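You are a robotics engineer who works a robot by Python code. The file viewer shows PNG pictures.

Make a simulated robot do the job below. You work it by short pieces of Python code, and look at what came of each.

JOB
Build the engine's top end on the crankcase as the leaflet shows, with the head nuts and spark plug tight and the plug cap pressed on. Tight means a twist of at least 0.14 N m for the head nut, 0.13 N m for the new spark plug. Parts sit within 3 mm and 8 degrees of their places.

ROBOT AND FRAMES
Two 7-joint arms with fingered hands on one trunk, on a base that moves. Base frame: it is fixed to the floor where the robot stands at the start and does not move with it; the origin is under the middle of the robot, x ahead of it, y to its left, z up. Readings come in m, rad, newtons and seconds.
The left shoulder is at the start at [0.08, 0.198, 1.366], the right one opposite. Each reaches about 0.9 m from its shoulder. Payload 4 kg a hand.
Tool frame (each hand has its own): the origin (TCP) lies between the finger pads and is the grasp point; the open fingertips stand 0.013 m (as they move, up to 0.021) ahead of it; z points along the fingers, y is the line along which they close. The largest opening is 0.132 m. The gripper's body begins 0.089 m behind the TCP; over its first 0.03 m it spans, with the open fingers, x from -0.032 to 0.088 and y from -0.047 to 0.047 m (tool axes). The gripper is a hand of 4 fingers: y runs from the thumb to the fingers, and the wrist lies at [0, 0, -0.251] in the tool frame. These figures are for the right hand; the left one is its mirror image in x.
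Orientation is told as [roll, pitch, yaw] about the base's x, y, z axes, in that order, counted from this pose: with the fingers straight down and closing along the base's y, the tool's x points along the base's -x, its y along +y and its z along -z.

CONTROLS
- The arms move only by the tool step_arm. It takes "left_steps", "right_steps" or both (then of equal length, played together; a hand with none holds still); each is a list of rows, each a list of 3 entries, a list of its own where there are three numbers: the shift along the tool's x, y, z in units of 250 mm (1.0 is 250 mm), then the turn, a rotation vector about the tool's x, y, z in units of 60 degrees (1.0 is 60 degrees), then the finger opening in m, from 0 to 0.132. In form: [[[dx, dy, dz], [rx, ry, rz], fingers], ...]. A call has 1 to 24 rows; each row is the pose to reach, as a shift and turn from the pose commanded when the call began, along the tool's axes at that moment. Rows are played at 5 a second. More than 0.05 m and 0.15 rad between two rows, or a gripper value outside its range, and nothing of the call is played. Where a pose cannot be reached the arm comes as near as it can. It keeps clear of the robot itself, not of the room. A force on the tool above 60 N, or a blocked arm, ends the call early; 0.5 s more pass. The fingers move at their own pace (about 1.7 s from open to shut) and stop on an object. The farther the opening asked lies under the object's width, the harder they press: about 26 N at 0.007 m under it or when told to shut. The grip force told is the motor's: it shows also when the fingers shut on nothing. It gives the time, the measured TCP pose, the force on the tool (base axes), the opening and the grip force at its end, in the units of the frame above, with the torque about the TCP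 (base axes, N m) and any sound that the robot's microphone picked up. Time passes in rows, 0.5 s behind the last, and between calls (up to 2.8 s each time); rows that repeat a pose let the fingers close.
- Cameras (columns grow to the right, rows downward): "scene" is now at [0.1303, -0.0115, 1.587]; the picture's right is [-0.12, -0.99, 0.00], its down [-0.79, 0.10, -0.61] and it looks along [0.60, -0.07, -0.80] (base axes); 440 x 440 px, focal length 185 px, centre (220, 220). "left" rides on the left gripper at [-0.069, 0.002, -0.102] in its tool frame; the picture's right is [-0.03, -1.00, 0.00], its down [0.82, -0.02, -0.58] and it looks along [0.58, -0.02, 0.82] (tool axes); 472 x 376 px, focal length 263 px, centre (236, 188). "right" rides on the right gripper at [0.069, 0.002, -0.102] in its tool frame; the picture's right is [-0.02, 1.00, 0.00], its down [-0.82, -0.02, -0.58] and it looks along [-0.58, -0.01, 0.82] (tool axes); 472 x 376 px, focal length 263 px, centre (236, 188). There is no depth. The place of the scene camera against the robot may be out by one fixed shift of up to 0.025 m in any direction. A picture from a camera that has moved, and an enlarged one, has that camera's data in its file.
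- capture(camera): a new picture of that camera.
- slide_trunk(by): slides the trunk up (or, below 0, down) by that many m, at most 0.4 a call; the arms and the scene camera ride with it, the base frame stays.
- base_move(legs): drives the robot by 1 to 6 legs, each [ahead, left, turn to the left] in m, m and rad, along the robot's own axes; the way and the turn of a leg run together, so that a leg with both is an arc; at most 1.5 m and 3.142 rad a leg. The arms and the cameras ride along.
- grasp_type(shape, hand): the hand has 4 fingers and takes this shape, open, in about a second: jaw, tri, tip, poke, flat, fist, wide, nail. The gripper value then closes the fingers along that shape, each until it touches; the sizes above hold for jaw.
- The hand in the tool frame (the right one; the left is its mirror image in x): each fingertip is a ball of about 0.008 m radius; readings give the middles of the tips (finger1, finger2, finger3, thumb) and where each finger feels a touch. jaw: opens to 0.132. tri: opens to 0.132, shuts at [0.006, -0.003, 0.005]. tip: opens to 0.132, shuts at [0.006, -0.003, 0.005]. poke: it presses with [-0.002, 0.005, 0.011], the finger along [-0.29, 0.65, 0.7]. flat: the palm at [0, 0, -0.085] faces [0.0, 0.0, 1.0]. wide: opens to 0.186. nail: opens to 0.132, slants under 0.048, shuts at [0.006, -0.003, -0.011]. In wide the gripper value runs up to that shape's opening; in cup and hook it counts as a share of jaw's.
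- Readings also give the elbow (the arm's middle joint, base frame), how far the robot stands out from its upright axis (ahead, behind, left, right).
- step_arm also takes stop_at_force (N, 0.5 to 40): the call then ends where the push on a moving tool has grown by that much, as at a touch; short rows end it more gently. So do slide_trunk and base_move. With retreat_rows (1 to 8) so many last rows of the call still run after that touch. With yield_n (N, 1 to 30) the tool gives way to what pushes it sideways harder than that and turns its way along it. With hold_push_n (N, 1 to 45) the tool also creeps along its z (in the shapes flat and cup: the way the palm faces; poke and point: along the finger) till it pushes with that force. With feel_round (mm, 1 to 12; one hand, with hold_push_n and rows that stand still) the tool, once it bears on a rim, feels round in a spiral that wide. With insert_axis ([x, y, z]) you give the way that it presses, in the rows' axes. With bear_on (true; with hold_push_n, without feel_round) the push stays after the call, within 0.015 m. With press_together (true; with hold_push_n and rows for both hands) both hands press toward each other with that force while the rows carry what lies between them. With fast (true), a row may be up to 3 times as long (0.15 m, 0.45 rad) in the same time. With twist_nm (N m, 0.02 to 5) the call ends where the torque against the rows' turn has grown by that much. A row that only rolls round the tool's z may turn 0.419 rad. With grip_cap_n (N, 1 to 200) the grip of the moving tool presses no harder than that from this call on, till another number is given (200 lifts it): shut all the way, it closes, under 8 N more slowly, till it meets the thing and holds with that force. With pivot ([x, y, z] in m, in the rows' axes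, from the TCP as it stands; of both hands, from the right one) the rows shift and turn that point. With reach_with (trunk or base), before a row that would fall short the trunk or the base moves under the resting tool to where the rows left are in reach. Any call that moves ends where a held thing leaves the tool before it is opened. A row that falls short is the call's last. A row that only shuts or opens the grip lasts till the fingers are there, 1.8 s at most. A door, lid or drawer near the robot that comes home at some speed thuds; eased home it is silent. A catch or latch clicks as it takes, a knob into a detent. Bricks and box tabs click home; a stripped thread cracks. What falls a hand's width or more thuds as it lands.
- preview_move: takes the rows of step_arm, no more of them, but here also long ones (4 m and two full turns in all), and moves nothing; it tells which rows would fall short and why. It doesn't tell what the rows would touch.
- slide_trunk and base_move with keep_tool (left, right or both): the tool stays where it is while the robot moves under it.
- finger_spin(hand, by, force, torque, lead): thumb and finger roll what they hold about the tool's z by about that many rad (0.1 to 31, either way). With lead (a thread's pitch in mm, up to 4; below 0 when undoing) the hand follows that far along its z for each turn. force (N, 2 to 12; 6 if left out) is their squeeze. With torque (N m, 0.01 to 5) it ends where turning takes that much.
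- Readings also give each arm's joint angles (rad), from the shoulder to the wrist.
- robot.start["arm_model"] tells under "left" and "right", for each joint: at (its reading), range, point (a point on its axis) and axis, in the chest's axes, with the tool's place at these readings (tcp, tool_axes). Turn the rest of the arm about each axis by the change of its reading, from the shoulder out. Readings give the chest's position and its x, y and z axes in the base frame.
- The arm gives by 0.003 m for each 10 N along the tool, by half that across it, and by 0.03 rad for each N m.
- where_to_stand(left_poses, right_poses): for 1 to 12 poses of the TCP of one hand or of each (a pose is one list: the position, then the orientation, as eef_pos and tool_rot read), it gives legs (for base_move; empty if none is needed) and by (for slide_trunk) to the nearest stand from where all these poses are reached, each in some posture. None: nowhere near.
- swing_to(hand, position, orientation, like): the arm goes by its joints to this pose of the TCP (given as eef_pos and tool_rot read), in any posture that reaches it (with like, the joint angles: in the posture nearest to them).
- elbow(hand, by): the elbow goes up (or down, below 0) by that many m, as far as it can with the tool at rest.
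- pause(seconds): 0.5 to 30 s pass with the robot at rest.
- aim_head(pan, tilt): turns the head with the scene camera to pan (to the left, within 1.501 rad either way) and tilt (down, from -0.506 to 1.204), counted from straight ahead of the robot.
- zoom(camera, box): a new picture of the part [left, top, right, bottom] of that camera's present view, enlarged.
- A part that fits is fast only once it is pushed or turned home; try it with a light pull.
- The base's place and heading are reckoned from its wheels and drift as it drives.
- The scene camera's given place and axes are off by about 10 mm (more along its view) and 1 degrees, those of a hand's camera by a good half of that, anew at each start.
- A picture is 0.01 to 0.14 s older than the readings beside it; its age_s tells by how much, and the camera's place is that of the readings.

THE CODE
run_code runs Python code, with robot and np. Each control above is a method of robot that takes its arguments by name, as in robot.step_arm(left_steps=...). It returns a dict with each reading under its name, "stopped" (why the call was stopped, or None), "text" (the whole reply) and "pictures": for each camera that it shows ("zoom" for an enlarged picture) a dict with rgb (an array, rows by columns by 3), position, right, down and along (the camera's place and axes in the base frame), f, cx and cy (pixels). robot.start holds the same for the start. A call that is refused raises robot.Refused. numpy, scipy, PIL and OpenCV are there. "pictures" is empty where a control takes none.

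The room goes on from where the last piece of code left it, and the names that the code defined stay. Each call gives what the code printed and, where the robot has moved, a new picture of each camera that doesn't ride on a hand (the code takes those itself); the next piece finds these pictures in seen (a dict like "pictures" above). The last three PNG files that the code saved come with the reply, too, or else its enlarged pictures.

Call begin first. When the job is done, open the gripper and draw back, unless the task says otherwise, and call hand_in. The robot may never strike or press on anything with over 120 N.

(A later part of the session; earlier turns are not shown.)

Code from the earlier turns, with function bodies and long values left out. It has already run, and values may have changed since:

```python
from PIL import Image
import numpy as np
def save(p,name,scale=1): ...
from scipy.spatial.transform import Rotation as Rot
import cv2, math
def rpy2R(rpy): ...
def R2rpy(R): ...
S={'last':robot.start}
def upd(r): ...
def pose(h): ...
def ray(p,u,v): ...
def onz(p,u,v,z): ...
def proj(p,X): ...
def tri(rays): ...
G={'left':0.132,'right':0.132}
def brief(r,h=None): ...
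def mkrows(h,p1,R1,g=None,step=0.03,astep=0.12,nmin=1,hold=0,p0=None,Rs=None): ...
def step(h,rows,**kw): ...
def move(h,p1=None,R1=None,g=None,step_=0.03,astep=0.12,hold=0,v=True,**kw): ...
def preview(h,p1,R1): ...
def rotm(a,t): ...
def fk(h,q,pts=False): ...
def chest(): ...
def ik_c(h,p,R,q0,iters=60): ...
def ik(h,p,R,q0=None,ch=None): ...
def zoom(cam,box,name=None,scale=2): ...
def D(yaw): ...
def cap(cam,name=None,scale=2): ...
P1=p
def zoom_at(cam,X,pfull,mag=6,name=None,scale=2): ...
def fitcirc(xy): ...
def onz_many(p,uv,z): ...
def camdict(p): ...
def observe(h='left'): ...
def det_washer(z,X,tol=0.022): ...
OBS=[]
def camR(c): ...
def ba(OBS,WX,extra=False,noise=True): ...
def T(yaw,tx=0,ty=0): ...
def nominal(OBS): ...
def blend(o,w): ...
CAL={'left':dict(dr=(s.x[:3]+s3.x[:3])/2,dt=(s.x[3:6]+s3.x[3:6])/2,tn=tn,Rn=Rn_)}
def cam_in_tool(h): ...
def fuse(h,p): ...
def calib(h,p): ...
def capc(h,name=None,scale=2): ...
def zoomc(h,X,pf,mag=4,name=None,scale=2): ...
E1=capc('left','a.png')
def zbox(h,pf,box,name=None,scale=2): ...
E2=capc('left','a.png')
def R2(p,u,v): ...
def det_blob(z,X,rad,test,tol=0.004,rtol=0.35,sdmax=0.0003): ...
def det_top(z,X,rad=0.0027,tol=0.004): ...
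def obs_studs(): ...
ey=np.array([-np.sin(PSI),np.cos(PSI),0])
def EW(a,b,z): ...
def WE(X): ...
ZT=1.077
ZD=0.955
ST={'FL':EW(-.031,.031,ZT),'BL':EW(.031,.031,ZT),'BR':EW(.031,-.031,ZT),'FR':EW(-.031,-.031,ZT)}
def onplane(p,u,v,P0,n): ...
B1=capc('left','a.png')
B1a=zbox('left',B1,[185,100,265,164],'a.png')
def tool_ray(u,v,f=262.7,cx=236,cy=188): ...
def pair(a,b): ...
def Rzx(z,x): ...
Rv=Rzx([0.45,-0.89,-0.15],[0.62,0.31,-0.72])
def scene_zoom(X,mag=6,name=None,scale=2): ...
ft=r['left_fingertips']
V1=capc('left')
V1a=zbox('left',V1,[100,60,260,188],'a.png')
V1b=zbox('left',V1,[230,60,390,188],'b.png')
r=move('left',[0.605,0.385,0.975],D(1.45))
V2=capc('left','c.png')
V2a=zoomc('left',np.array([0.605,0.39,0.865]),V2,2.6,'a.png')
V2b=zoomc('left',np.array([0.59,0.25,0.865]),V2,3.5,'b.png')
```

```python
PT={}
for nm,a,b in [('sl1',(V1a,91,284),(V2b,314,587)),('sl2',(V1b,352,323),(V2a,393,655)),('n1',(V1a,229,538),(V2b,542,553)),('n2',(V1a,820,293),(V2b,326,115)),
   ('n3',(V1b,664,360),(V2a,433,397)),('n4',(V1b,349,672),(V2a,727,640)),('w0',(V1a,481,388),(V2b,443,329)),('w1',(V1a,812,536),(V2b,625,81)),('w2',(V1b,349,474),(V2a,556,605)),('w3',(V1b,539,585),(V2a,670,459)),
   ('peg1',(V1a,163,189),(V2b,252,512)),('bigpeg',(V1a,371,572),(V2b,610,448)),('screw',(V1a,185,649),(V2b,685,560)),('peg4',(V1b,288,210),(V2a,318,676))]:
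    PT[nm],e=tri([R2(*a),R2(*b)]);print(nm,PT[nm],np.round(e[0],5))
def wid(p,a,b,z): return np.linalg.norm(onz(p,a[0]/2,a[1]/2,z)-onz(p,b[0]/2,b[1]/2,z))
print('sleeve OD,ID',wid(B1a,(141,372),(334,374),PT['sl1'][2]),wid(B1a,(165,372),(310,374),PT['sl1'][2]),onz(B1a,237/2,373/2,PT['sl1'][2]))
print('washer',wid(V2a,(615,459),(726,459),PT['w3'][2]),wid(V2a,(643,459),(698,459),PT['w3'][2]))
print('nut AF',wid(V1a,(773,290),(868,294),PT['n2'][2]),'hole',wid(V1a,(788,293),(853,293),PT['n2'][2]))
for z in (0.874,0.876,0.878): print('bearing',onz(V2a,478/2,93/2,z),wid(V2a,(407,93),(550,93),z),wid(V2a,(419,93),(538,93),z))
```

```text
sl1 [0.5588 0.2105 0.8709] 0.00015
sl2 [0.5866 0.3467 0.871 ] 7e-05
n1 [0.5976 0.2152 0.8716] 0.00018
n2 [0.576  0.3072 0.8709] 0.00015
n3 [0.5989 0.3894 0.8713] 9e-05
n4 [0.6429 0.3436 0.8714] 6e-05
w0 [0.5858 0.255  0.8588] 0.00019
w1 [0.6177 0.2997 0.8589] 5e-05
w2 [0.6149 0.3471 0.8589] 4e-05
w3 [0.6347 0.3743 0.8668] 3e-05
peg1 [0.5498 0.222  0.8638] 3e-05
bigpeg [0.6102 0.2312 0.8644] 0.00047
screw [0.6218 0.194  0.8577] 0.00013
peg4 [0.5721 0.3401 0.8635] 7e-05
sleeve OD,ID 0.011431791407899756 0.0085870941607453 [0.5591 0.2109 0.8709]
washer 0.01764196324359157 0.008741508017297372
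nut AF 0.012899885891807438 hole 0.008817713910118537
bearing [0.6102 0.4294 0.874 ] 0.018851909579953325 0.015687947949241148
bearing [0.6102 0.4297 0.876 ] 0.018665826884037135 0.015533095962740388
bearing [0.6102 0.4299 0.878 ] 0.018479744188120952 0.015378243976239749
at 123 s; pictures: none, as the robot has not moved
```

```python
EST={}
def est_reset(h):
    p_,R_=np.array(S['last'][h+'_eef_pos']),rpy2R(S['last'][h+'_tool_rot'])
    EST[h]=dict(p=p_,R=R_,vp=0.0007**2,vr=0.002**2,camseen=None,last=tuple(S['last'][h+'_eef_pos']))
def est_meas(h,p_,R_,sp=0.0007,sr=0.002):
    e=EST[h];dp=p_-e['p'];dw=Rot.from_matrix(R_@e['R'].T).as_rotvec()
    if np.linalg.norm(dp)>4.2*np.sqrt(e['vp']+sp**2): e['vp']=1e-4
    if np.linalg.norm(dw)>4.2*np.sqrt(e['vr']+sr**2): e['vr']=1e-2
    k=e['vp']/(e['vp']+sp**2);e['p']=e['p']+k*dp;e['vp']*=1-k
    k=e['vr']/(e['vr']+sr**2);e['R']=Rot.from_rotvec(k*dw).as_matrix()@e['R'];e['vr']*=1-k
    INN.append((dp,dw))
INN=[]
def pose(h): return EST[h]['p'].copy(),EST[h]['R'].copy()
def rawpose(h): return np.array(S['last'][h+'_eef_pos']),rpy2R(S['last'][h+'_tool_rot'])
def upd(r,moved=None,exact=False):
    if 'left_eef_pos' not in r: return r
    S['last']=r
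    for h in ('left','right'):
        e=EST[h];cur=tuple(r[h+'_eef_pos'])
        if h==moved or moved=='both':
            if not exact: e['vp']=1e-4;e['vr']=1e-2
        else: e['vp']+=0.0002**2;e['vr']+=0.0005**2
        if cur!=e['last'] or e['vp']>5e-5: est_meas(h,*rawpose(h));e['last']=cur
    return r
def step(h,rows,**kw):
    r=robot.step_arm(**{h+'_steps':rows},**kw)
    e=EST[h];d=np.array(rows[-1][0])*0.25;w=np.array(rows[-1][1])*np.pi/3
    pv=np.array(kw.get('pivot',[0,0,0]),float);Rw=Rot.from_rotvec(w).as_matrix()
    e['p']=e['p']+e['R']@(d+pv-Rw@pv);e['R']=e['R']@Rw
    e['vp']+=0.00015**2+(0.004*np.linalg.norm(d))**2+(0.001*np.linalg.norm(w))**2
    e['vr']+=0.0004**2+(0.002*np.linalg.norm(w))**2+(0.01*np.linalg.norm(d))**2
    exact=not r['stopped'] and not any(k in kw for k in ('yield_n','hold_push_n','feel_round')) and 'out of reach' not in r['text']
    upd(r,h,exact);G[h]=rows[-1][2];return r
est_reset('left');est_reset('right')
def calib(h,p):
    c=CAL[h];p=dict(p);key=tuple(p['position'])
    if EST[h]['camseen']!=key:
        Rt=camR(p)@c['Rn'].T;pt=np.array(p['position'])-Rt@c['tn']
        est_meas(h,pt,Rt,0.0008,0.002);EST[h]['camseen']=key
    pt,Rt=pose(h);t,Rc=cam_in_tool(h)
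    R=Rt@Rc;p['position']=pt+Rt@t;p['right'],p['down'],p['along']=R.T;p['tcp']=pt;p['Rt']=Rt
    return p
def brief(r,h=None):
    for hh in ([h] if h else ['left','right']):
        print(hh,'est',np.round(EST[hh]['p'],4),'rpy',np.round(R2rpy(EST[hh]['R']),3),'F',r[hh+'_force'],'T',r[hh+'_wrist_torque'],'w',r[hh+'_gripper_width'],'gf',r[hh+'_grip_force'],'q',r[hh+'_joint angles'])
    if r.get('stopped'): print('STOPPED:',r['stopped'])
    known=('time','left_','right_','trunk travel','robot x','stands out','chest','head pan','left joints allow','right joints allow')
    for l in r['text'].split('\n'):
        if not l.startswith(known) or 'touch' in l or 'mean' in l: print('  |',l)
# capsule model
def finger2d(yt,zt,sl):
    d=np.array([yt+0.023*np.sin(sl),zt-0.023*np.cos(sl)]);b=np.array([0.032,-0.097]);v=d-b;L=min(np.linalg.norm(v),0.0919)
    a=(0.054**2-0.038**2+L*L)/(2*L);hh=np.sqrt(max(0.054**2-a*a,0));u=v/np.linalg.norm(v);m=b+a*u+hh*np.array([u[1],-u[0]])
    return b,m,d,np.array([yt,zt])
def hand_caps(h,shape,g):
    caps=[];sx=-1 if h=='left' else 1
    def addf(P):
        for a,b,rr,nm in zip(P[:-1],P[1:],(0.0105,0.0098,0.008),('prox','mid','dist')): caps.append((np.array(a),np.array(b),rr,nm))
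    for x in (0.018,-0.018):
        for s_ in (1,-1):
            if shape=='poke':
                if x>0 and s_<0: P=[(sx*0.018,-0.032,-0.097),(sx*0.009,-0.022,-0.043),(sx*0.0045,-0.012,-0.010),(sx*0.001,0.001,0.0055)]
                else: P=[(sx*x,s_*0.032,-0.097),(sx*x,s_*0.06,-0.054),(sx*x,s_*0.032,-0.028),(sx*x,s_*0.009,-0.031)]
            else:
                if shape=='nail' and g<0.05: F=finger2d(g/2+0.008,-0.011,1.17)
                else: F=finger2d(g/2+0.008,0.005,0.72 if g<0.07 else 0.72-(g-0.07)*8)
                P=[(sx*x,s_*f[0],f[1]) for f in F]
            addf(P)
    for x in (-0.02,0,0.02):
        caps.append((np.array([x,-0.035,-0.098]),np.array([x,0.035,-0.098]),0.013,'palm'))
    caps.append((np.array([0,-0.016,-0.122]),np.array([0,0.016,-0.122]),0.034,'body'))
    caps.append((np.array([0,0,-0.14]),np.array([0,0,-0.2]),0.036,'wrist'))
    caps.append((np.array([0,0,-0.251]),np.array([0,0,-0.26]),0.052,'wrist2'))
    caps.append((np.array([sx*0.069,0,-0.104]),np.array([sx*0.078,0,-0.125]),0.018,'cam'))
    caps.append((np.array([sx*0.03,0,-0.125]),np.array([sx*0.07,0,-0.12]),0.012,'camarm'))
    return caps
_HC={}
def hand_pts(h,shape,g):
    k=(h,shape,round(g,4))
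    if k not in _HC:
        P=[];Rr=[];N=[]
        for a,b,rr,nm in hand_caps(h,shape,g):
            n=max(2,int(np.linalg.norm(b-a)/0.003)+1)
            for t in np.linspace(0,1,n): P.append(a+t*(b-a));Rr.append(rr);N.append(nm)
        _HC[k]=(np.array(P),np.array(Rr),N)
    return _HC[k]
def sd_cylz(P,c,r_,z0,z1):
    a=np.hypot(P[:,0]-c[0],P[:,1]-c[1])-r_;b=np.maximum(z0-P[:,2],P[:,2]-z1)
    return np.minimum(np.maximum(a,b),0)+np.hypot(np.maximum(a,0),np.maximum(b,0))
def sd_box(P,lo,hi):
    q=np.maximum(np.array(lo)-P,P-np.array(hi));return np.minimum(q.max(1),0)+np.linalg.norm(np.maximum(q,0),axis=1)
ZB=0.857;ZTAB=0.852;ZE=1.0035
ENV={}
for k,X in ST.items(): ENV['stud'+k]=(lambda P,X=X: sd_cylz(P,X,0.004,ZD,ZT))
ENV['deck']=lambda P: sd_box(WE(P),[-.046,-.046,0.85],[.046,.046,ZD+0.002])
ENV['crank']=lambda P: sd_box(WE(P),[-.025,-.075,0.85],[.025,.075,0.925])
ENV['eye']=lambda P: sd_cylz(WE(P)[:,[0,2,1]],[0,ZE],0.013,-.009,.009)
ENV['shank']=lambda P: sd_box(WE(P),[-.007,-.004,ZD],[.007,.004,ZE-0.01])
ENV['table']=lambda P: sd_box(WE(P),[-.155,-1.2,0.82],[.33,.48,ZTAB])
ENV['board']=lambda P: sd_box(WE(P),[-.135,.19,0.82],[-.035,.445,ZB])
for k in ('sl1','sl2','n1','n2','n3','n4'): ENV[k]=(lambda P,k=k: sd_cylz(P,PT[k],0.0058 if k[0]=='s' else 0.0075,ZB,0.871))
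PT['brg']=np.array([0.6102,0.4296,0.875]);ENV['brg']=lambda P: sd_cylz(P,PT['brg'],0.0093,ZB,0.875)
ENV['bigpeg']=lambda P: sd_cylz(P,PT['bigpeg'],0.007,ZB,0.8645)
for i in range(6): ENV['peg%d'%i]=(lambda P,i=i: sd_cylz(P,PT['peg1']+0.04*i*ey,0.0035,ZB,0.864))
for i,(pp,u,v) in enumerate([(V1a,722,565),(V1b,248,570),(V1b,533,578),(V2a,716,145)]):
    X=WE(onz(pp,u/2,v/2,0.865));print('rail',X)
    ENV['rail%d'%i]=(lambda P,X=X: sd_box(WE(P),[X[0]-.016,X[1]-.004,ZB],[X[0]+.016,X[1]+.004,0.865]))
def clear(h,p,R,shape,g,skip=(),top=3,env=None):
    P,Rr,N=hand_pts(h,shape,g);W=P@R.T+p;out=[]
    for k,f in (env or ENV).items():
        if k in skip: continue
        d=f(W)-Rr;i=np.argmin(d);out.append((round(float(d[i])*1000,1),k,N[i]))
    return sorted(out)[:top]
for nm,(pp,u,v) in {'boardFR':(B1,381,151),'boardBR':(B1,397,402),'boardFL':(V2,343,0),'boardBL':(V2,639,25)}.items(): print(nm,WE(onz(pp,u/2,v/2,ZB)))
print('table',WE(onz(P1,632/2,279/2,ZTAB)),WE(onz(B1,300/2,66/2,ZTAB)),WE(onz(E2,300/2,520/2,ZTAB)))
print('leaflet',WE(onz(E2,477/2,343/2,ZTAB)),tri([R2(E2,477,343),R2(E1,607,370)]))
print('piston',tri([R2(E2,676,306),R2(E1,617,168)]),tri([R2(E2,676,306),R2(B1,315,610)]))
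print('handle',tri([R2(E2,177,75),R2(E1,271,585)]))
print('pin',tri([R2(V2,893,181),R2(OBS[9]['full'],914,136)]))
```

```text
rail [-0.0612  0.2848  0.865 ]
rail [-0.0614  0.3299  0.865 ]
rail [-0.0611  0.3747  0.865 ]
rail [-0.0613  0.4201  0.865 ]
boardFR [-0.1379  0.1909  0.857 ]
boardBR [-0.0326  0.1905  0.857 ]
boardFL [-0.1372  0.448   0.857 ]
boardBL [-0.0349  0.4503  0.857 ]
table [-0.1591  0.4603  0.852 ] [-0.1614  0.1665  0.852 ] [ 0.3565 -0.1816  0.852 ]
leaflet [0.1216 0.0098 0.852 ] (array([ 0.7422, -0.0187,  0.8576]), [0.0007335160636200882, 0.0007335160636200873])
piston (array([0.7101, 0.1342, 0.8992]), [6.0619480442667546e-05, 6.061948044279338e-05]) (array([0.7081, 0.133 , 0.9024]), [0.0001483333331368964, 0.00014833333313690733])
handle (array([ 0.5105, -0.1185,  0.9738]), [0.0001486888684918188, 0.00014868886849194065])
pin (array([0.7561, 0.3899, 0.8885]), [0.00217669502772245, 0.0021766950277226403])
at 123 s; pictures: none, as the robot has not moved
```

```python
PT['piston']=np.array([0.7085,0.1333,0.902]);ENV['piston']=lambda P: sd_cylz(P,PT['piston'],0.025,ZTAB,0.902)
ENV['table']=lambda P: sd_box(WE(P),[-.16,-1.2,0.82],[.36,.46,ZTAB])
ENV['board']=lambda P: sd_box(WE(P),[-.138,.19,0.82],[-.033,.45,ZB])
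def sd_leaf(P):
    E=WE(P);return np.maximum(np.maximum((0.12+0.3*(E[:,2]-ZTAB)-E[:,0])*0.958,0.005-E[:,1]),E[:,2]-1.16)
ENV['leaflet']=sd_leaf
ENV['wrench']=lambda P: np.minimum(sd_box(WE(P),[-.10,-.24,0.955],[-.08,-.125,0.982]),sd_cylz(WE(P),[-0.09,-0.182],0.008,0.85,0.97))
ENV['block']=lambda P: sd_box(WE(P),[.02,.24,0.85],[.085,.43,0.92])
PA=np.array([-0.018,0,0.005]);PB=np.array([0.018,0,0.005])
def at(X,R,tp): return np.array(X)-R@tp
PT['sl1']=np.array([0.559,0.2107,0.871])
R=D(-0.907)
print(clear('left',at(np.r_[PT['sl1'][:2],0.867],R,PB),R,'tip',0.024,top=5))
move('left',[0.60,0.30,0.98],D(2.95),g=0.024,v=False)
move('left',[0.58,0.22,0.97],D(-1.8),v=False)
r=move('left',at(np.r_[PT['sl1'][:2],0.895],R,PB),R)
def draw(p,curves,name,scale=2):
    im=np.ascontiguousarray(cv2.resize(np.asarray(p['rgb']).astype(np.uint8),None,fx=scale,fy=scale,interpolation=cv2.INTER_CUBIC))
    for X,col in curves:
        uv=proj(p,X)*scale-0.5
        if len(uv)==1: cv2.drawMarker(im,tuple(int(round(a)) for a in uv[0]),col,cv2.MARKER_CROSS,12,1)
        else: cv2.polylines(im,[np.round(uv*16).astype(np.int32)],False,col,1,cv2.LINE_AA,4)
    Image.fromarray(im).save(name)
def circ(c,r_,n=(0,0,1)):
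    n=np.array(n,float);n/=np.linalg.norm(n);a=np.cross(n,[1,0.01,0.02]);a/=np.linalg.norm(a);b=np.cross(n,a);t=np.linspace(0,2*np.pi,49)
    return np.array(c)+r_*(np.outer(np.cos(t),a)+np.outer(np.sin(t),b))
RED=(255,0,0);GRN=(0,255,0);CY=(0,255,255)
def ballc(p,c,r_=0.008): return circ(c,r_,np.array(c)-p['position'])
def tipcurves(p,h='left'): return [(ballc(p,p['tcp']+p['Rt']@np.array(t)),CY) for t in S['last'][h+'_fingertips']]
pf=capc('left','b.png');z=zoomc('left',PT['sl1']+[0,0,0.008],pf,3)
draw(z,[(circ(PT['sl1'],0.00575),RED),(circ(PT['sl1']-[0,0,0.014],0.00575),RED)]+tipcurves(z),'a.png')
```

```text
[(2.0, 'board', 'dist'), (2.2, 'n1', 'dist'), (6.2, 'sl1', 'dist'), (7.0, 'table', 'dist'), (13.3, 'peg0', 'dist')]
left est [0.5705 0.1961 0.8995] rpy [ 0.    -0.001 -0.903] F [0.4, 0.3, -0.5] T [0.0, 0.01, -0.03] w 0.0247 gf 0.1 q [-0.002, 0.103, 1.079, 0.321, 0.569, -1.813, 1.239]
at 131 s; pictures: scene, b.png, a.png
```

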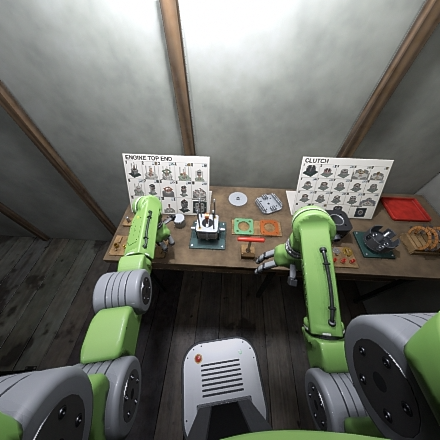

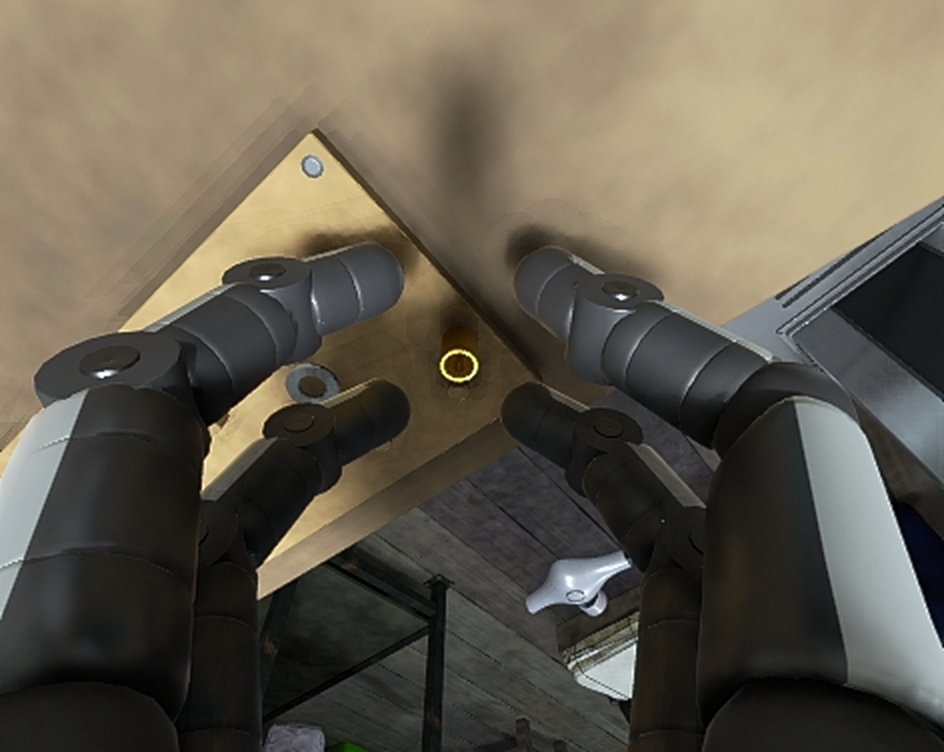

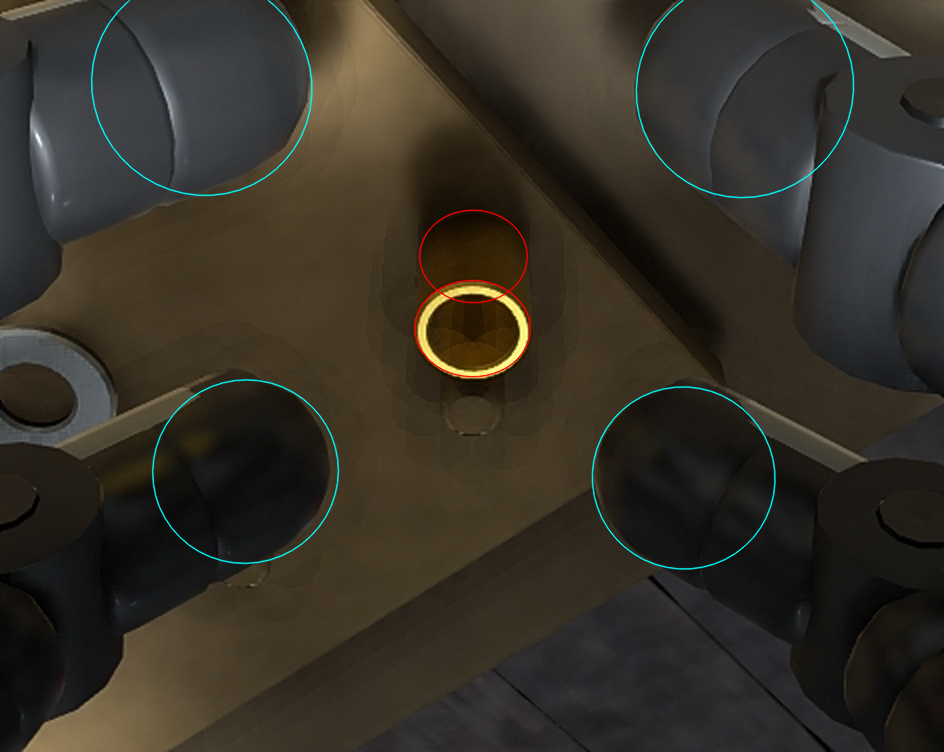

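```python
r=move('left',at(np.r_[PT['sl1'][:2],0.872],R,PB),R,g=0.019,step_=0.008)
r=move('left',at(np.r_[PT['sl1'][:2],0.863],R,PB),R,step_=0.001,stop_at_force=2.5)
print(r['text'])
pf=capc('left');z=zoomc('left',PT['sl1']+[0,0,0.0],pf,4)
draw(z,[(circ(PT['sl1'],0.00575),RED),(circ(PT['sl1']-[0,0,0.014],0.00575),RED)]+tipcurves(z),'a.png')
```

```text
left est [0.5696 0.1964 0.8769] rpy [-0.    -0.    -0.909] F [-0.4, -0.1, -0.2] T [0.0, 0.0, 0.0] w 0.0204 gf 0.1 q [0.0, 0.131, 1.004, 0.318, 0.539, -1.747, 1.196]
left est [0.5713 0.1973 0.8724] rpy [-0.001 -0.001 -0.913] F [0.3, 0.5, -1.1] T [-0.04, 0.0, -0.01] w 0.0204 gf 0.1 q [0.002, 0.14, 0.988, 0.316, 0.534, -1.735, 1.189]
STOPPED: stopped in row 7 (left hand): the force on the tool changed by as much as was asked; the commanded pose now lies on the row's line, as far along as the tool got
  | stopped in row 7 (left hand): the force on the tool changed by as much as was asked; the commanded pose now lies on the row's line, as far along as the tool got
time: 134.3
left_eef_pos: [0.5713, 0.1973, 0.8724]
left_tool_rot: [-0.001, -0.001, -0.913]
left_force: [0.3, 0.5, -1.1]
left_wrist_torque: [-0.04, 0.0, -0.01]
left_gripper_width: 0.0204
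left_grip_force: 0.1
left_shape: tip
left_fingertips: [[-0.0175, 0.0172, 0.0047], [0.0185, 0.0176, 0.0051], [0.0178, -0.017, 0.0045], [-0.0185, -0.017, 0.0045]]
left_joint angles: [0.002, 0.14, 0.988, 0.316, 0.534, -1.735, 1.189]
left_elbow: [0.2716, 0.1967, 1.1983]
right_eef_pos: [0.3261, -0.222, 1.056]
right_tool_rot: [-0.001, 0.003, -0.354]
right_force: [-0.7, 0.2, 0.1]
right_wrist_torque: [-0.03, -0.03, 0.01]
right_gripper_width: 0.1322
right_grip_force: 0.0
right_shape: jaw
right_fingertips: [[0.0177, 0.0742, 0.0047], [-0.0182, 0.0738, 0.0047], [-0.0188, -0.0739, 0.0054], [0.0183, -0.0739, 0.0051]]
right_joint angles: [0.103, -1.147, 1.623, 1.557, 1.208, -2.766, -0.112]
right_elbow: [0.0359, -0.1933, 1.2055]
left joints allow a turn about the tool's z of: [4.363, -1.745]
trunk travel left (down, up): [-0.815, 0.025]
robot x, y, heading: [-0.0006, -0.0009, -0.004]
stands out: [0.638, 0.275, 0.275, 0.309]
chest position: [0.0027, -0.0006, 1.4052]
chest axes: [[1.0, 0.0, -0.0018], [0.0, 1.0, 0.0], [0.0018, 0.0, 1.0]]
head pan, tilt: [-0.124, 0.92]
stopped in row 7 (left hand): the force on the tool changed by as much as was asked; the commanded pose now lies on the row's line, as far along as the tool got
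at 134 s; pictures: scene, a.png
```

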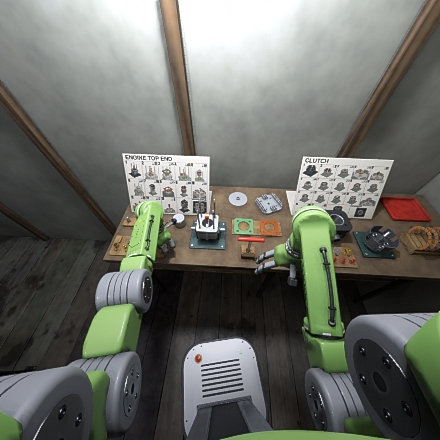

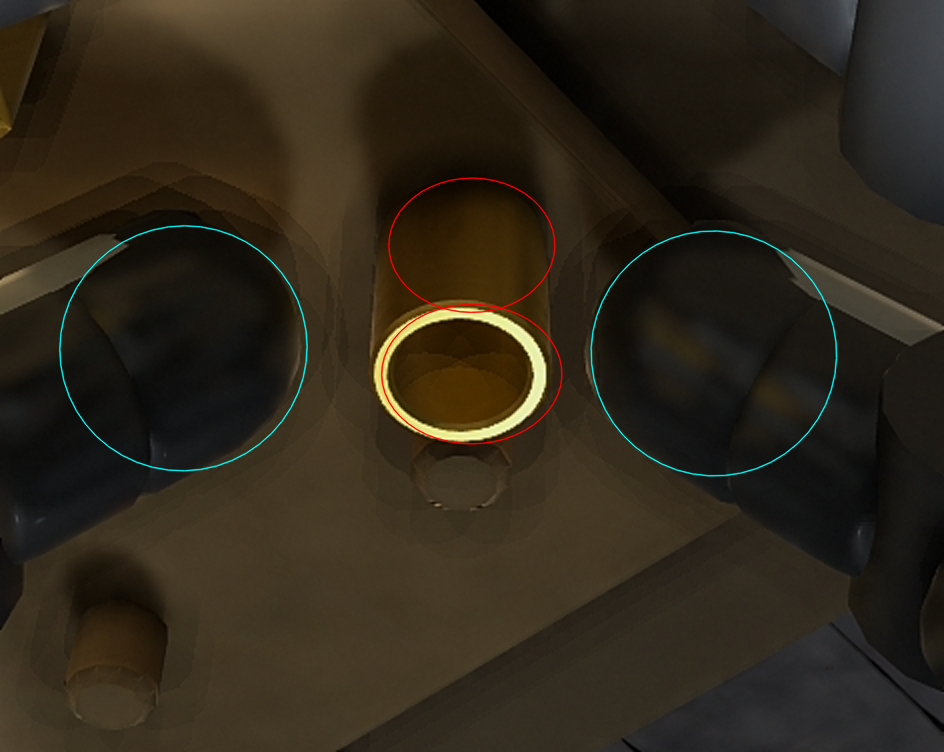

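```python
def rel(h,d=(0,0,0),w=(0,0,0),g=None,n=1,hold=0,v=True,world=False,**kw):
    d=np.array(d,float);w=np.array(w,float)
    if world: d=EST[h]['R'].T@d;w=EST[h]['R'].T@w
    if g is None:g=G[h]
    rows=[[list(map(float,d*k/n/0.25)),list(map(float,w*k/n/(np.pi/3))),float(g)] for k in range(1,n+1)]
    rows+=[rows[-1]]*hold
    r=step(h,rows,**kw)
    if v: brief(r,h)
    return r
r=rel('left',[0,-0.0008,-0.0002])
r=rel('left',g=0.0,hold=6,grip_cap_n=7);print(r['left_fingertips'])
r=rel('left',[0,0,0.02],n=4,world=True);print(r['left_fingertips'])
pf=capc('left');z=zoomc('left',pf['tcp']+pf['Rt']@PB,pf,4)
c=pf['tcp']+pf['Rt']@(PB+[0,0,-0.0035])
draw(z,[(circ(c,0.00575),RED),(circ(c-[0,0,0.014],0.00575),RED)]+tipcurves(z),'a.png')
```

```text
left est [0.5703 0.1973 0.8724] rpy [-0.001 -0.001 -0.913] F [1.2, 0.7, -0.8] T [-0.02, 0.0, 0.0] w 0.0204 gf 0.1 q [0.002, 0.14, 0.988, 0.316, 0.534, -1.735, 1.189]
left est [0.5706 0.1973 0.8724] rpy [-0.001 -0.001 -0.913] F [0.0, 0.0, 0.0] T [0.02, 0.02, 0.02] w 0.0032 gf 6.8 q [0.002, 0.14, 0.988, 0.316, 0.534, -1.735, 1.189]
  | left_mean force: [0.15, -0.11, 0.15]
  | left_touch: [-, [0.016, 0.0057, 0.0051], [0.015, -0.0049, 0.0057], -]
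  | right_mean force: [0.01, 0.11, 0.0]
[[-0.0175, 0.007, 0.0038], [0.0179, 0.0116, 0.0049], [0.0184, -0.0104, 0.0053], [-0.0184, -0.0062, 0.003]]
left est [0.5704 0.1973 0.8921] rpy [-0.001 -0.001 -0.913] F [0.0, -0.3, 0.6] T [-0.04, 0.0, 0.02] w 0.0032 gf 6.8 q [0.0, 0.108, 1.061, 0.318, 0.56, -1.792, 1.216]
  | left_touch: [-, [0.0157, 0.0056, 0.0048], [0.0164, -0.0046, 0.0048], -]
[[-0.0175, 0.007, 0.0038], [0.0179, 0.0116, 0.0049], [0.0184, -0.0104, 0.0053], [-0.0184, -0.0062, 0.003]]
at 138 s; pictures: scene, a.png
```

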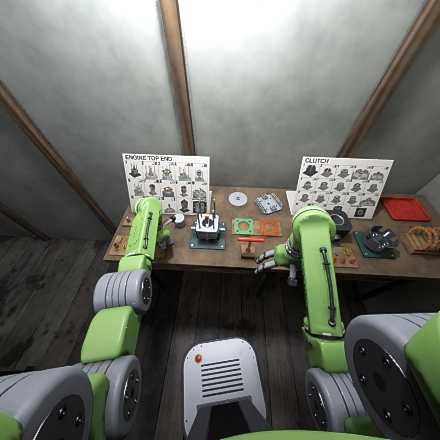

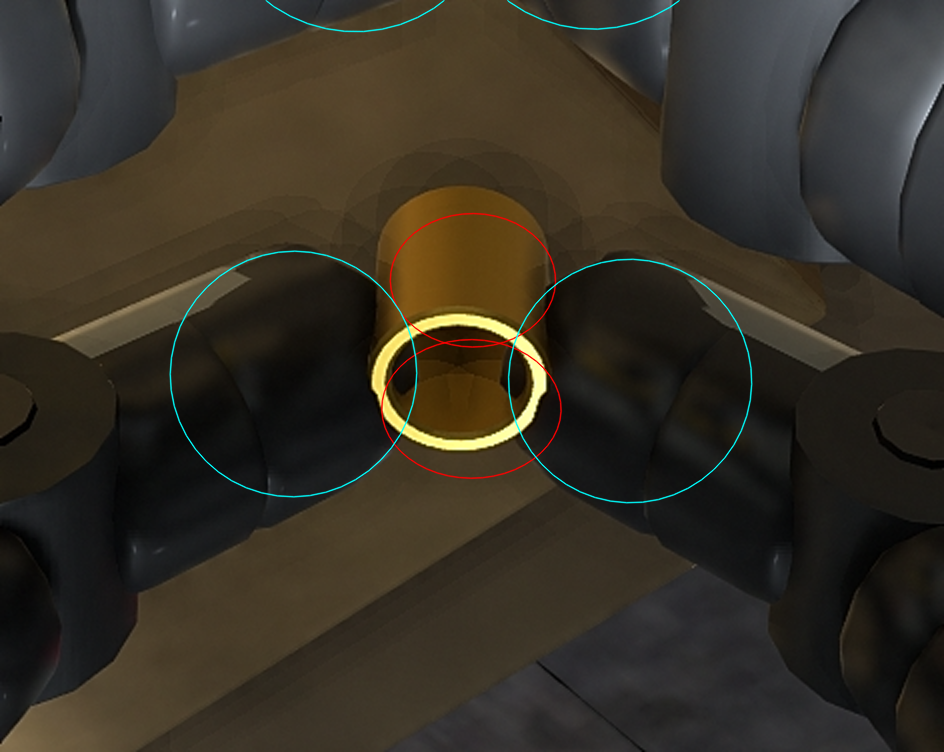

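```python
r=rel('left',g=0.0,hold=4,grip_cap_n=3.5);print(r['left_fingertips'])
r=upd(robot.pause(seconds=3));brief(r,'left')
pf=capc('left');z=zoomc('left',pf['tcp']+pf['Rt']@PB,pf,4)
c=pf['tcp']+pf['Rt']@(PB+[0,0,-0.0035])
draw(z,[(circ(c,0.00575),RED),(circ(c-[0,0,0.014],0.00575),RED)]+tipcurves(z),'a.png')
```

```text
left est [0.57   0.1974 0.8919] rpy [-0.001 -0.001 -0.913] F [0.4, 0.3, 0.5] T [0.02, 0.0, 0.0] w 0.002 gf 3.4 q [0.0, 0.11, 1.059, 0.318, 0.56, -1.792, 1.216]
  | left_mean force: [-0.33, 0.14, 0.04]
  | left_touch: [-, [0.0161, 0.006, 0.0047], [0.0154, -0.0052, 0.0051], -]
  | right_mean force: [-0.02, 0.06, 0.16]
[[-0.0175, 0.0064, 0.0049], [0.0179, 0.0116, 0.0049], [0.0189, -0.0108, 0.0051], [-0.0184, -0.0073, 0.0059]]
left est [0.57   0.1974 0.8919] rpy [-0.001 -0.001 -0.913] F [0.2, 0.1, -0.6] T [-0.01, 0.0, -0.02] w 0.0023 gf 3.9 q [0.0, 0.11, 1.059, 0.318, 0.56, -1.792, 1.216]
  | left_mean force: [0.06, -0.14, -0.01]
  | left_touch: [-, [0.0162, 0.0062, 0.0047], [0.0164, -0.0049, 0.0051], -]
  | right_mean force: [-0.09, 0.02, 0.02]
at 143 s; pictures: scene, a.png
```

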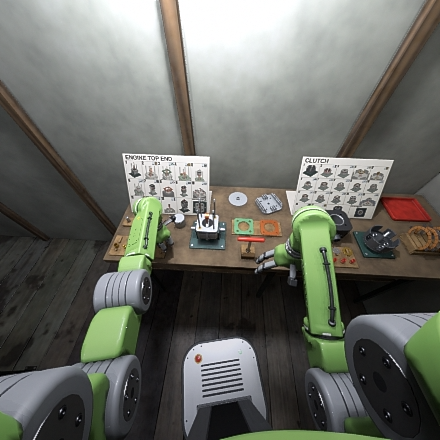

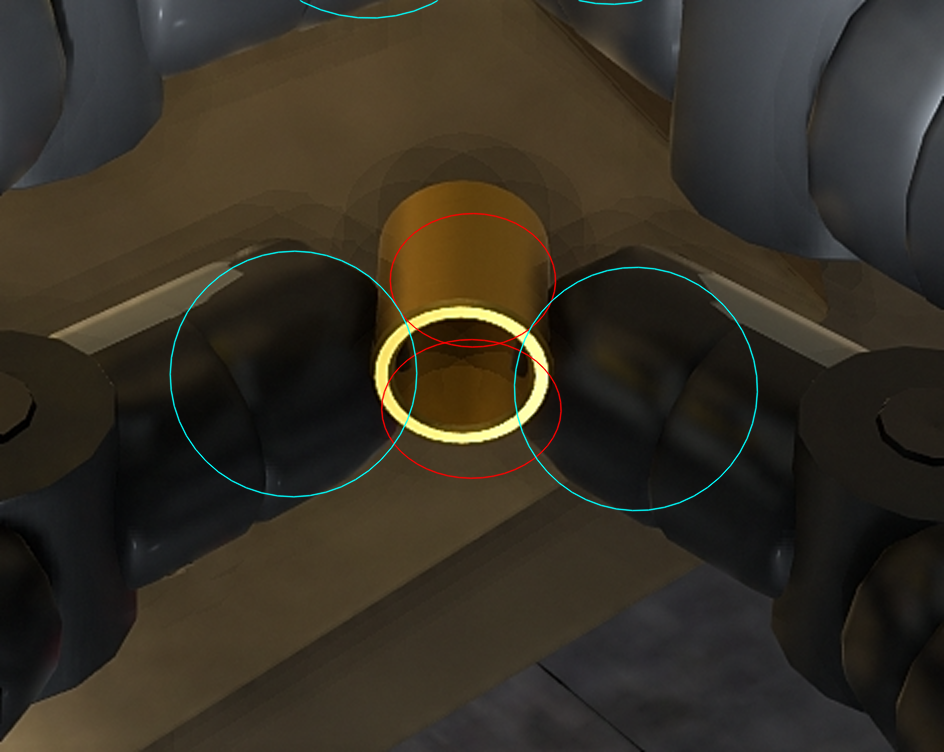

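```python
def ring_fit(z,X,test,show=None):
    im=cv2.resize(np.asarray(z['rgb']).astype(np.float32),None,fx=4,fy=4,interpolation=cv2.INTER_LINEAR)
    m=test(im).astype(np.uint8)
    cs,_=cv2.findContours(m,cv2.RETR_LIST,cv2.CHAIN_APPROX_NONE);out=[]
    for c in cs:
        if len(c)<200: continue
        Q=onz_many(z,(c[:,0,:]+0.5)/4,X[2]);cc,rr,sd=fitcirc(Q[:,:2])
        if np.linalg.norm(cc-X[:2])<0.006 and sd<0.0003: out.append((cc,rr,sd))
    return sorted(out,key=lambda a:a[1])
br=lambda im: im[...,1]>150
print(ring_fit(B1a,PT['sl1'],br));print(ring_fit(V1a,PT['sl1'],br));print(ring_fit(V2a,PT['sl2'],br))
for dz in (0,-0.002):
    o=ring_fit(z,c+[0,0,dz],br);print(dz,o,[z['Rt'].T@(np.r_[a[0],c[2]+dz]-z['tcp']) for a in o])
```

```text
[(array([0.5592, 0.2109]), np.float64(0.004653445275314119), np.float64(2.2318972802885818e-05)), (array([0.5593, 0.2109]), np.float64(0.005480253812454635), np.float64(2.2455634280693355e-05))]
[(array([0.5588, 0.2106]), np.float64(0.004578450285882343), np.float64(4.672493094281035e-05)), (array([0.5589, 0.2106]), np.float64(0.005518130821235296), np.float64(5.153985087937062e-05))]
[(array([0.5867, 0.3464]), np.float64(0.004582736876807768), np.float64(4.940214816062712e-05)), (array([0.5867, 0.3464]), np.float64(0.005572665892330687), np.float64(5.624328902201256e-05))]
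0 [(array([0.561 , 0.2098]), np.float64(0.004693128875388155), np.float64(2.0786846969094953e-05)), (array([0.561 , 0.2098]), np.float64(0.005491221436924781), np.float64(2.5084807912687725e-05))] [array([0.0152, 0.0007, 0.0015]), array([0.0152, 0.0006, 0.0015])]
-0.002 [(array([0.56  , 0.2111]), np.float64(0.004783212308729581), np.float64(2.118584528997852e-05)), (array([0.56 , 0.211]), np.float64(0.005596624057034019), np.float64(2.5566304517330933e-05))] [array([0.0168, 0.0007, 0.0035]), array([0.0168, 0.0007, 0.0035])]
at 143 s; pictures: none, as the robot has not moved
```

```python
SLB=np.array([0.0148,0.0007,0.015])
R=D(-0.976)
move('left',[0.59,0.17,1.12],R,v=False)
move('left',at(ST['BR']+[0,0,0.03],R,SLB),R,v=False)
r=move('left',at(ST['BR']+[0,0,0.010],R,SLB),R,step_=0.01)
def look_sleeve(stud,SLB,L=0.014,ro=0.00575):
    pf=capc('left');cb=pf['tcp']+pf['Rt']@SLB;ax=pf['Rt'][:,2]
    z=zoomc('left',cb,pf,4)
    draw(z,[(circ(cb,ro,ax),RED),(circ(cb-ax*L,ro,ax),RED),(circ(ST[stud],0.0029),GRN),(circ(ST[stud]-[0,0,0.0015],0.004),GRN)],'a.png')
    return pf,z
pf,z=look_sleeve('BR',SLB);save(pf,'b.png',2)
print(det_top(z,ST['BR']),ST['BR'])
```

```text
left est [ 0.6559 -0.0548  1.1027] rpy [-0.002  0.001 -0.976] F [-0.2, -0.1, 0.0] T [-0.01, -0.01, 0.01] w 0.0025 gf 3.0 q [-0.412, 1.117, 0.454, 0.079, 0.677, -2.026, 1.684]
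  | left_touch: [-, [0.0156, 0.0053, 0.0054], [0.0164, -0.0051, 0.0049], -]
None [ 0.6482 -0.0419  1.077 ]
at 148 s; pictures: scene, a.png, b.png
```

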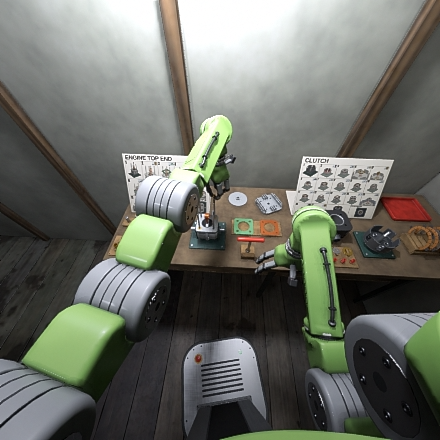

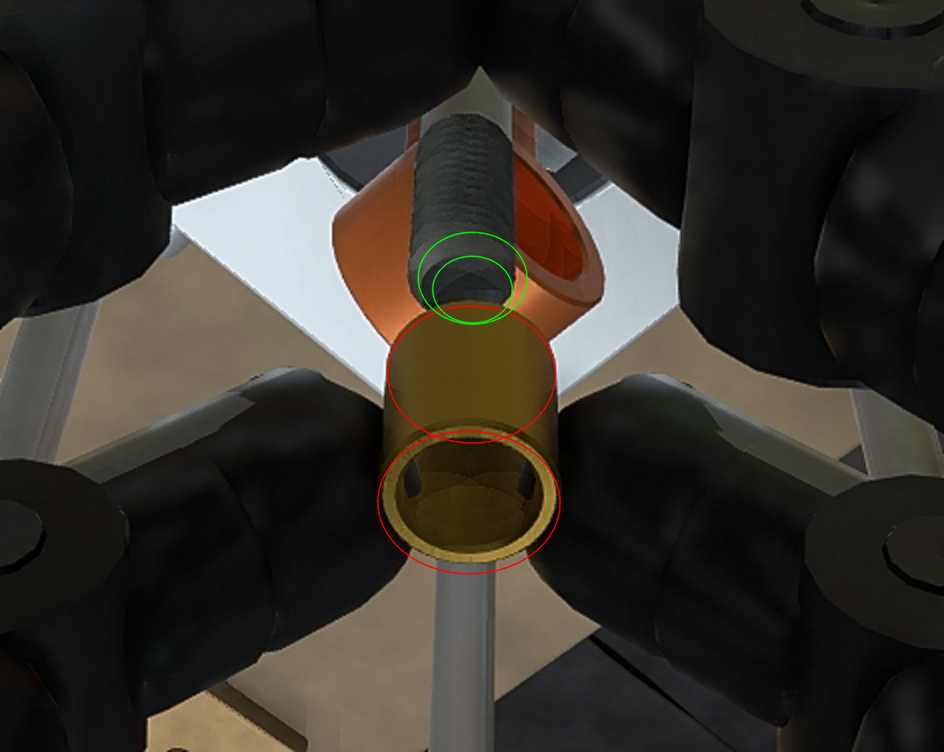

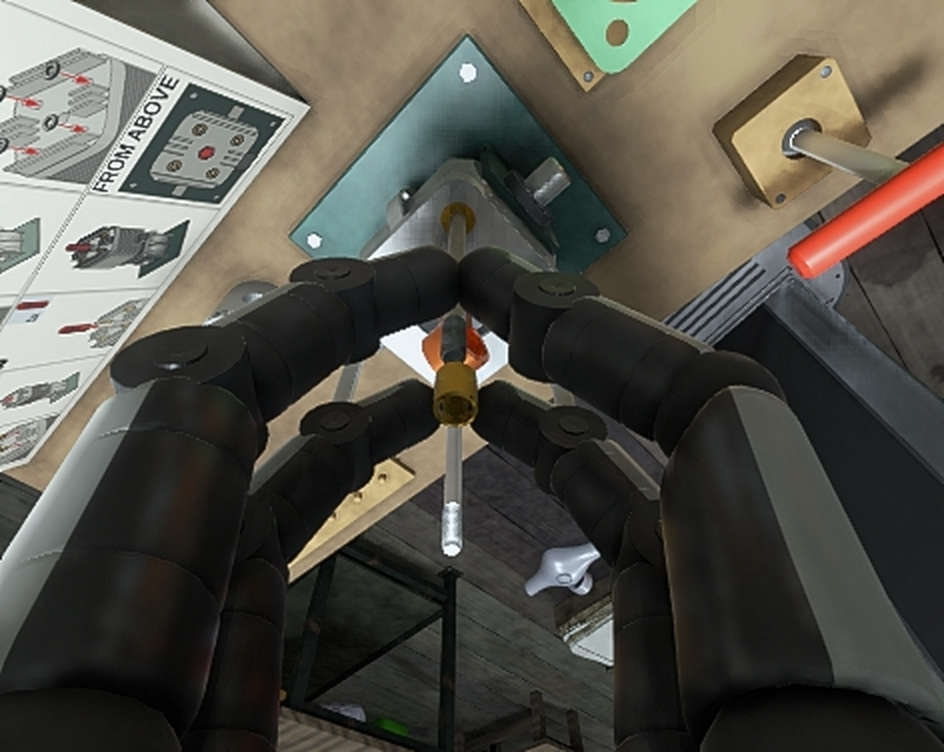

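```python
SLB=np.array([0.0143,0.0007,0.015])
Xs=onz(z,461/2,288/2,ZT);cb=z['tcp']+z['Rt']@SLB;d=Xs-cb;print(d)
r=rel('left',[d[0],d[1],d[2]+0.002],n=3,world=True)
r=rel('left',[0,0,-0.012],n=12,world=True,stop_at_force=2.5)
pf,z=look_sleeve('BR',SLB)
```

```text
[ 0.0005  0.0008 -0.0109]
left est [ 0.6563 -0.0538  1.0941] rpy [-0.002  0.001 -0.975] F [1.1, -0.1, -0.3] T [0.0, 0.01, 0.01] w 0.0025 gf 4.1 q [-0.41, 1.107, 0.442, 0.091, 0.667, -2.007, 1.674]
  | left_touch: [-, [0.0161, 0.0044, 0.0054], [0.0154, -0.005, 0.005], -]
left est [ 0.6548 -0.0521  1.0851] rpy [-0.001  0.002 -0.974] F [-1.6, 1.0, -0.1] T [0.01, -0.01, 0.03] w 0.0022 gf 3.4 q [-0.408, 1.093, 0.435, 0.096, 0.658, -1.99, 1.662]
STOPPED: stopped in row 11 (left hand): the force on the tool changed by as much as was asked; the commanded pose now lies on the row's line, as far along as the tool got
  | left_touch: [-, [0.0141, 0.0039, 0.0049], [0.0149, -0.0041, 0.0051], -]
  | stopped in row 11 (left hand): the force on the tool changed by as much as was asked; the commanded pose now lies on the row's line, as far along as the tool got
at 152 s; pictures: scene, a.png
```

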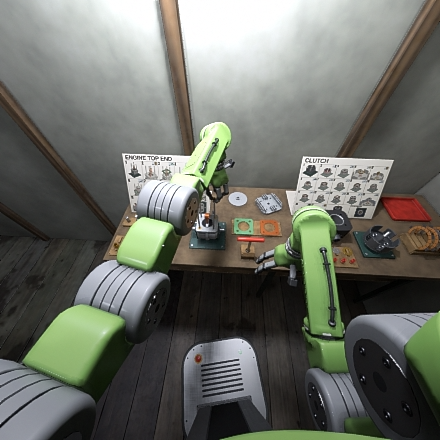

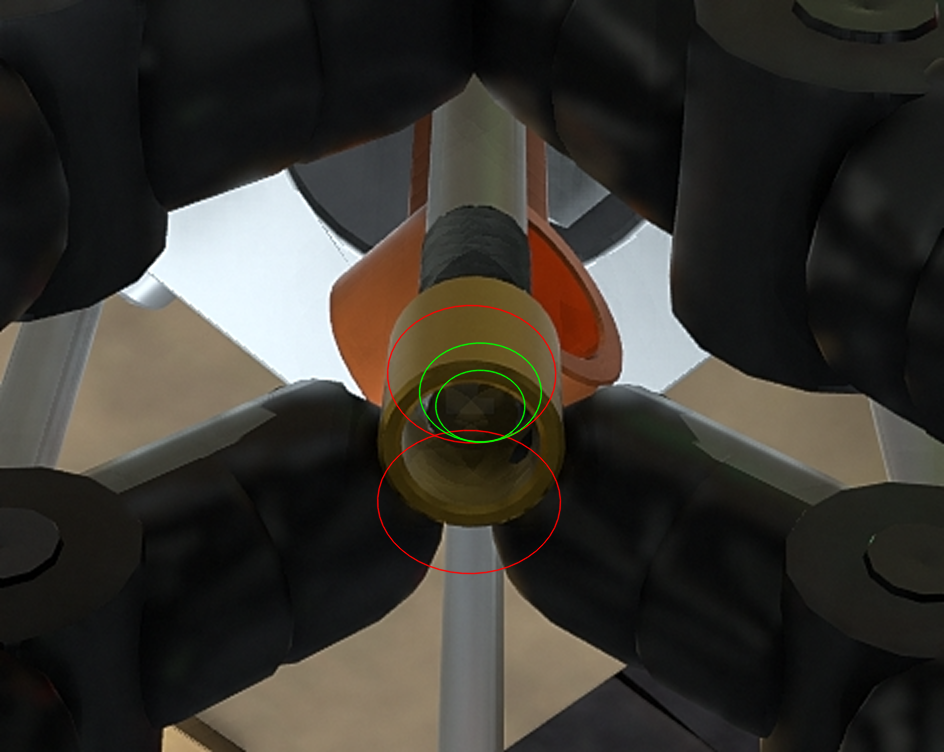

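```python
print(z['Rt'].T@(ST['BR']-z['tcp']))
r=rel('left',[-0.0025,0,0.001],n=3,hold=1)
r=rel('left',[-0.002,0,0.001],n=3,hold=2)
SLB=np.array([0.018,0.0005,0.015])
pf,z=look_sleeve('BR',SLB);print(z['Rt'].T@(ST['BR']-z['tcp']),r['left_fingertips'])
```

```text
[0.012  0.0001 0.0082]
left est [ 0.656  -0.0536  1.0842] rpy [-0.001  0.003 -0.975] F [-3.1, 4.2, 2.2] T [0.06, 0.01, -0.01] w 0.0024 gf 3.6 q [-0.412, 1.114, 0.403, 0.101, 0.653, -1.983, 1.66]
  | left_touch: [-, [0.0157, 0.0041, 0.0054], [0.0164, -0.0042, 0.0048], -]
left est [ 0.6573 -0.0552  1.083 ] rpy [-0.002  0.004 -0.975] F [-5.4, 6.6, 2.4] T [0.06, 0.07, 0.01] w 0.0027 gf 3.6 q [-0.412, 1.155, 0.337, 0.115, 0.644, -1.969, 1.655]
  | left_mean force: [-5.24, 5.33, 2.98]
  | left_touch: [-, [0.016, 0.0047, 0.0052], [0.0157, -0.0059, 0.0047], -]
  | right_mean force: [-0.1, 0.0, -0.09]
[ 0.0159 -0.0001  0.0062] [[-0.0182, 0.0064, 0.0036], [0.0185, 0.0102, 0.0033], [0.0177, -0.0096, 0.0041], [-0.0188, -0.0054, 0.0049]]
at 154 s; pictures: scene, a.png
```

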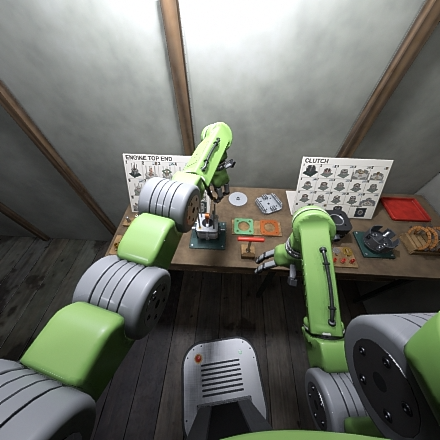

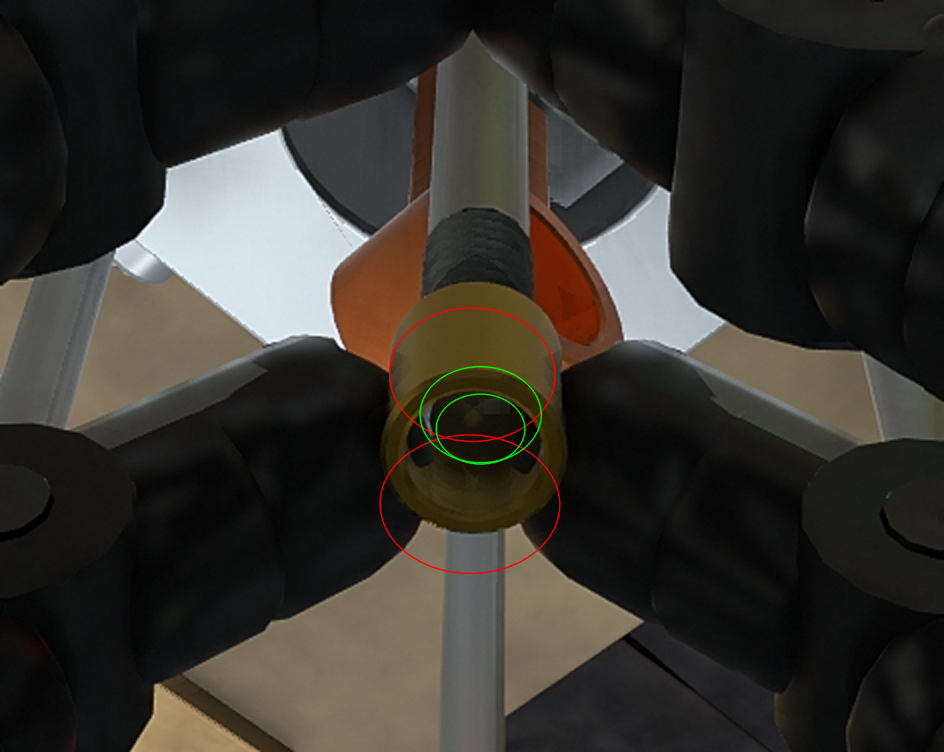

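```python
r=rel('left',[0.002,0,0.0],n=2,hold=2)
r=rel('left',g=0.009,hold=5,grip_cap_n=7);print(r['left_fingertips'])
pf,z=look_sleeve('BR',SLB);print(z['Rt'].T@(ST['BR']-z['tcp']))
```

```text
left est [ 0.6564 -0.0536  1.0831] rpy [-0.002  0.004 -0.974] F [-2.6, 3.9, 1.7] T [0.02, -0.01, 0.0] w 0.0027 gf 3.2 q [-0.412, 1.131, 0.374, 0.106, 0.648, -1.974, 1.656]
  | left_mean force: [-3.32, 4.69, 1.76]
  | left_touch: [-, [0.0159, 0.0053, 0.0056], [0.0163, -0.0046, 0.0051], -]
  | right_mean force: [0.1, -0.05, -0.13]
left est [ 0.6565 -0.054   1.0831] rpy [-0.002  0.004 -0.974] F [-0.2, 0.7, 0.7] T [-0.03, -0.02, -0.03] w 0.0086 gf 0.1 q [-0.412, 1.121, 0.389, 0.105, 0.649, -1.974, 1.656]
  | left_mean force: [-0.76, 0.9, 0.57]
  | right_mean force: [-0.06, 0.26, -0.01]
[[-0.0184, 0.012, 0.0046], [0.0179, 0.0134, 0.0058], [0.0191, -0.013, 0.006], [-0.0193, -0.0125, 0.0055]]
[ 0.0148 -0.0002  0.0063]
at 157 s; pictures: scene, a.png
```

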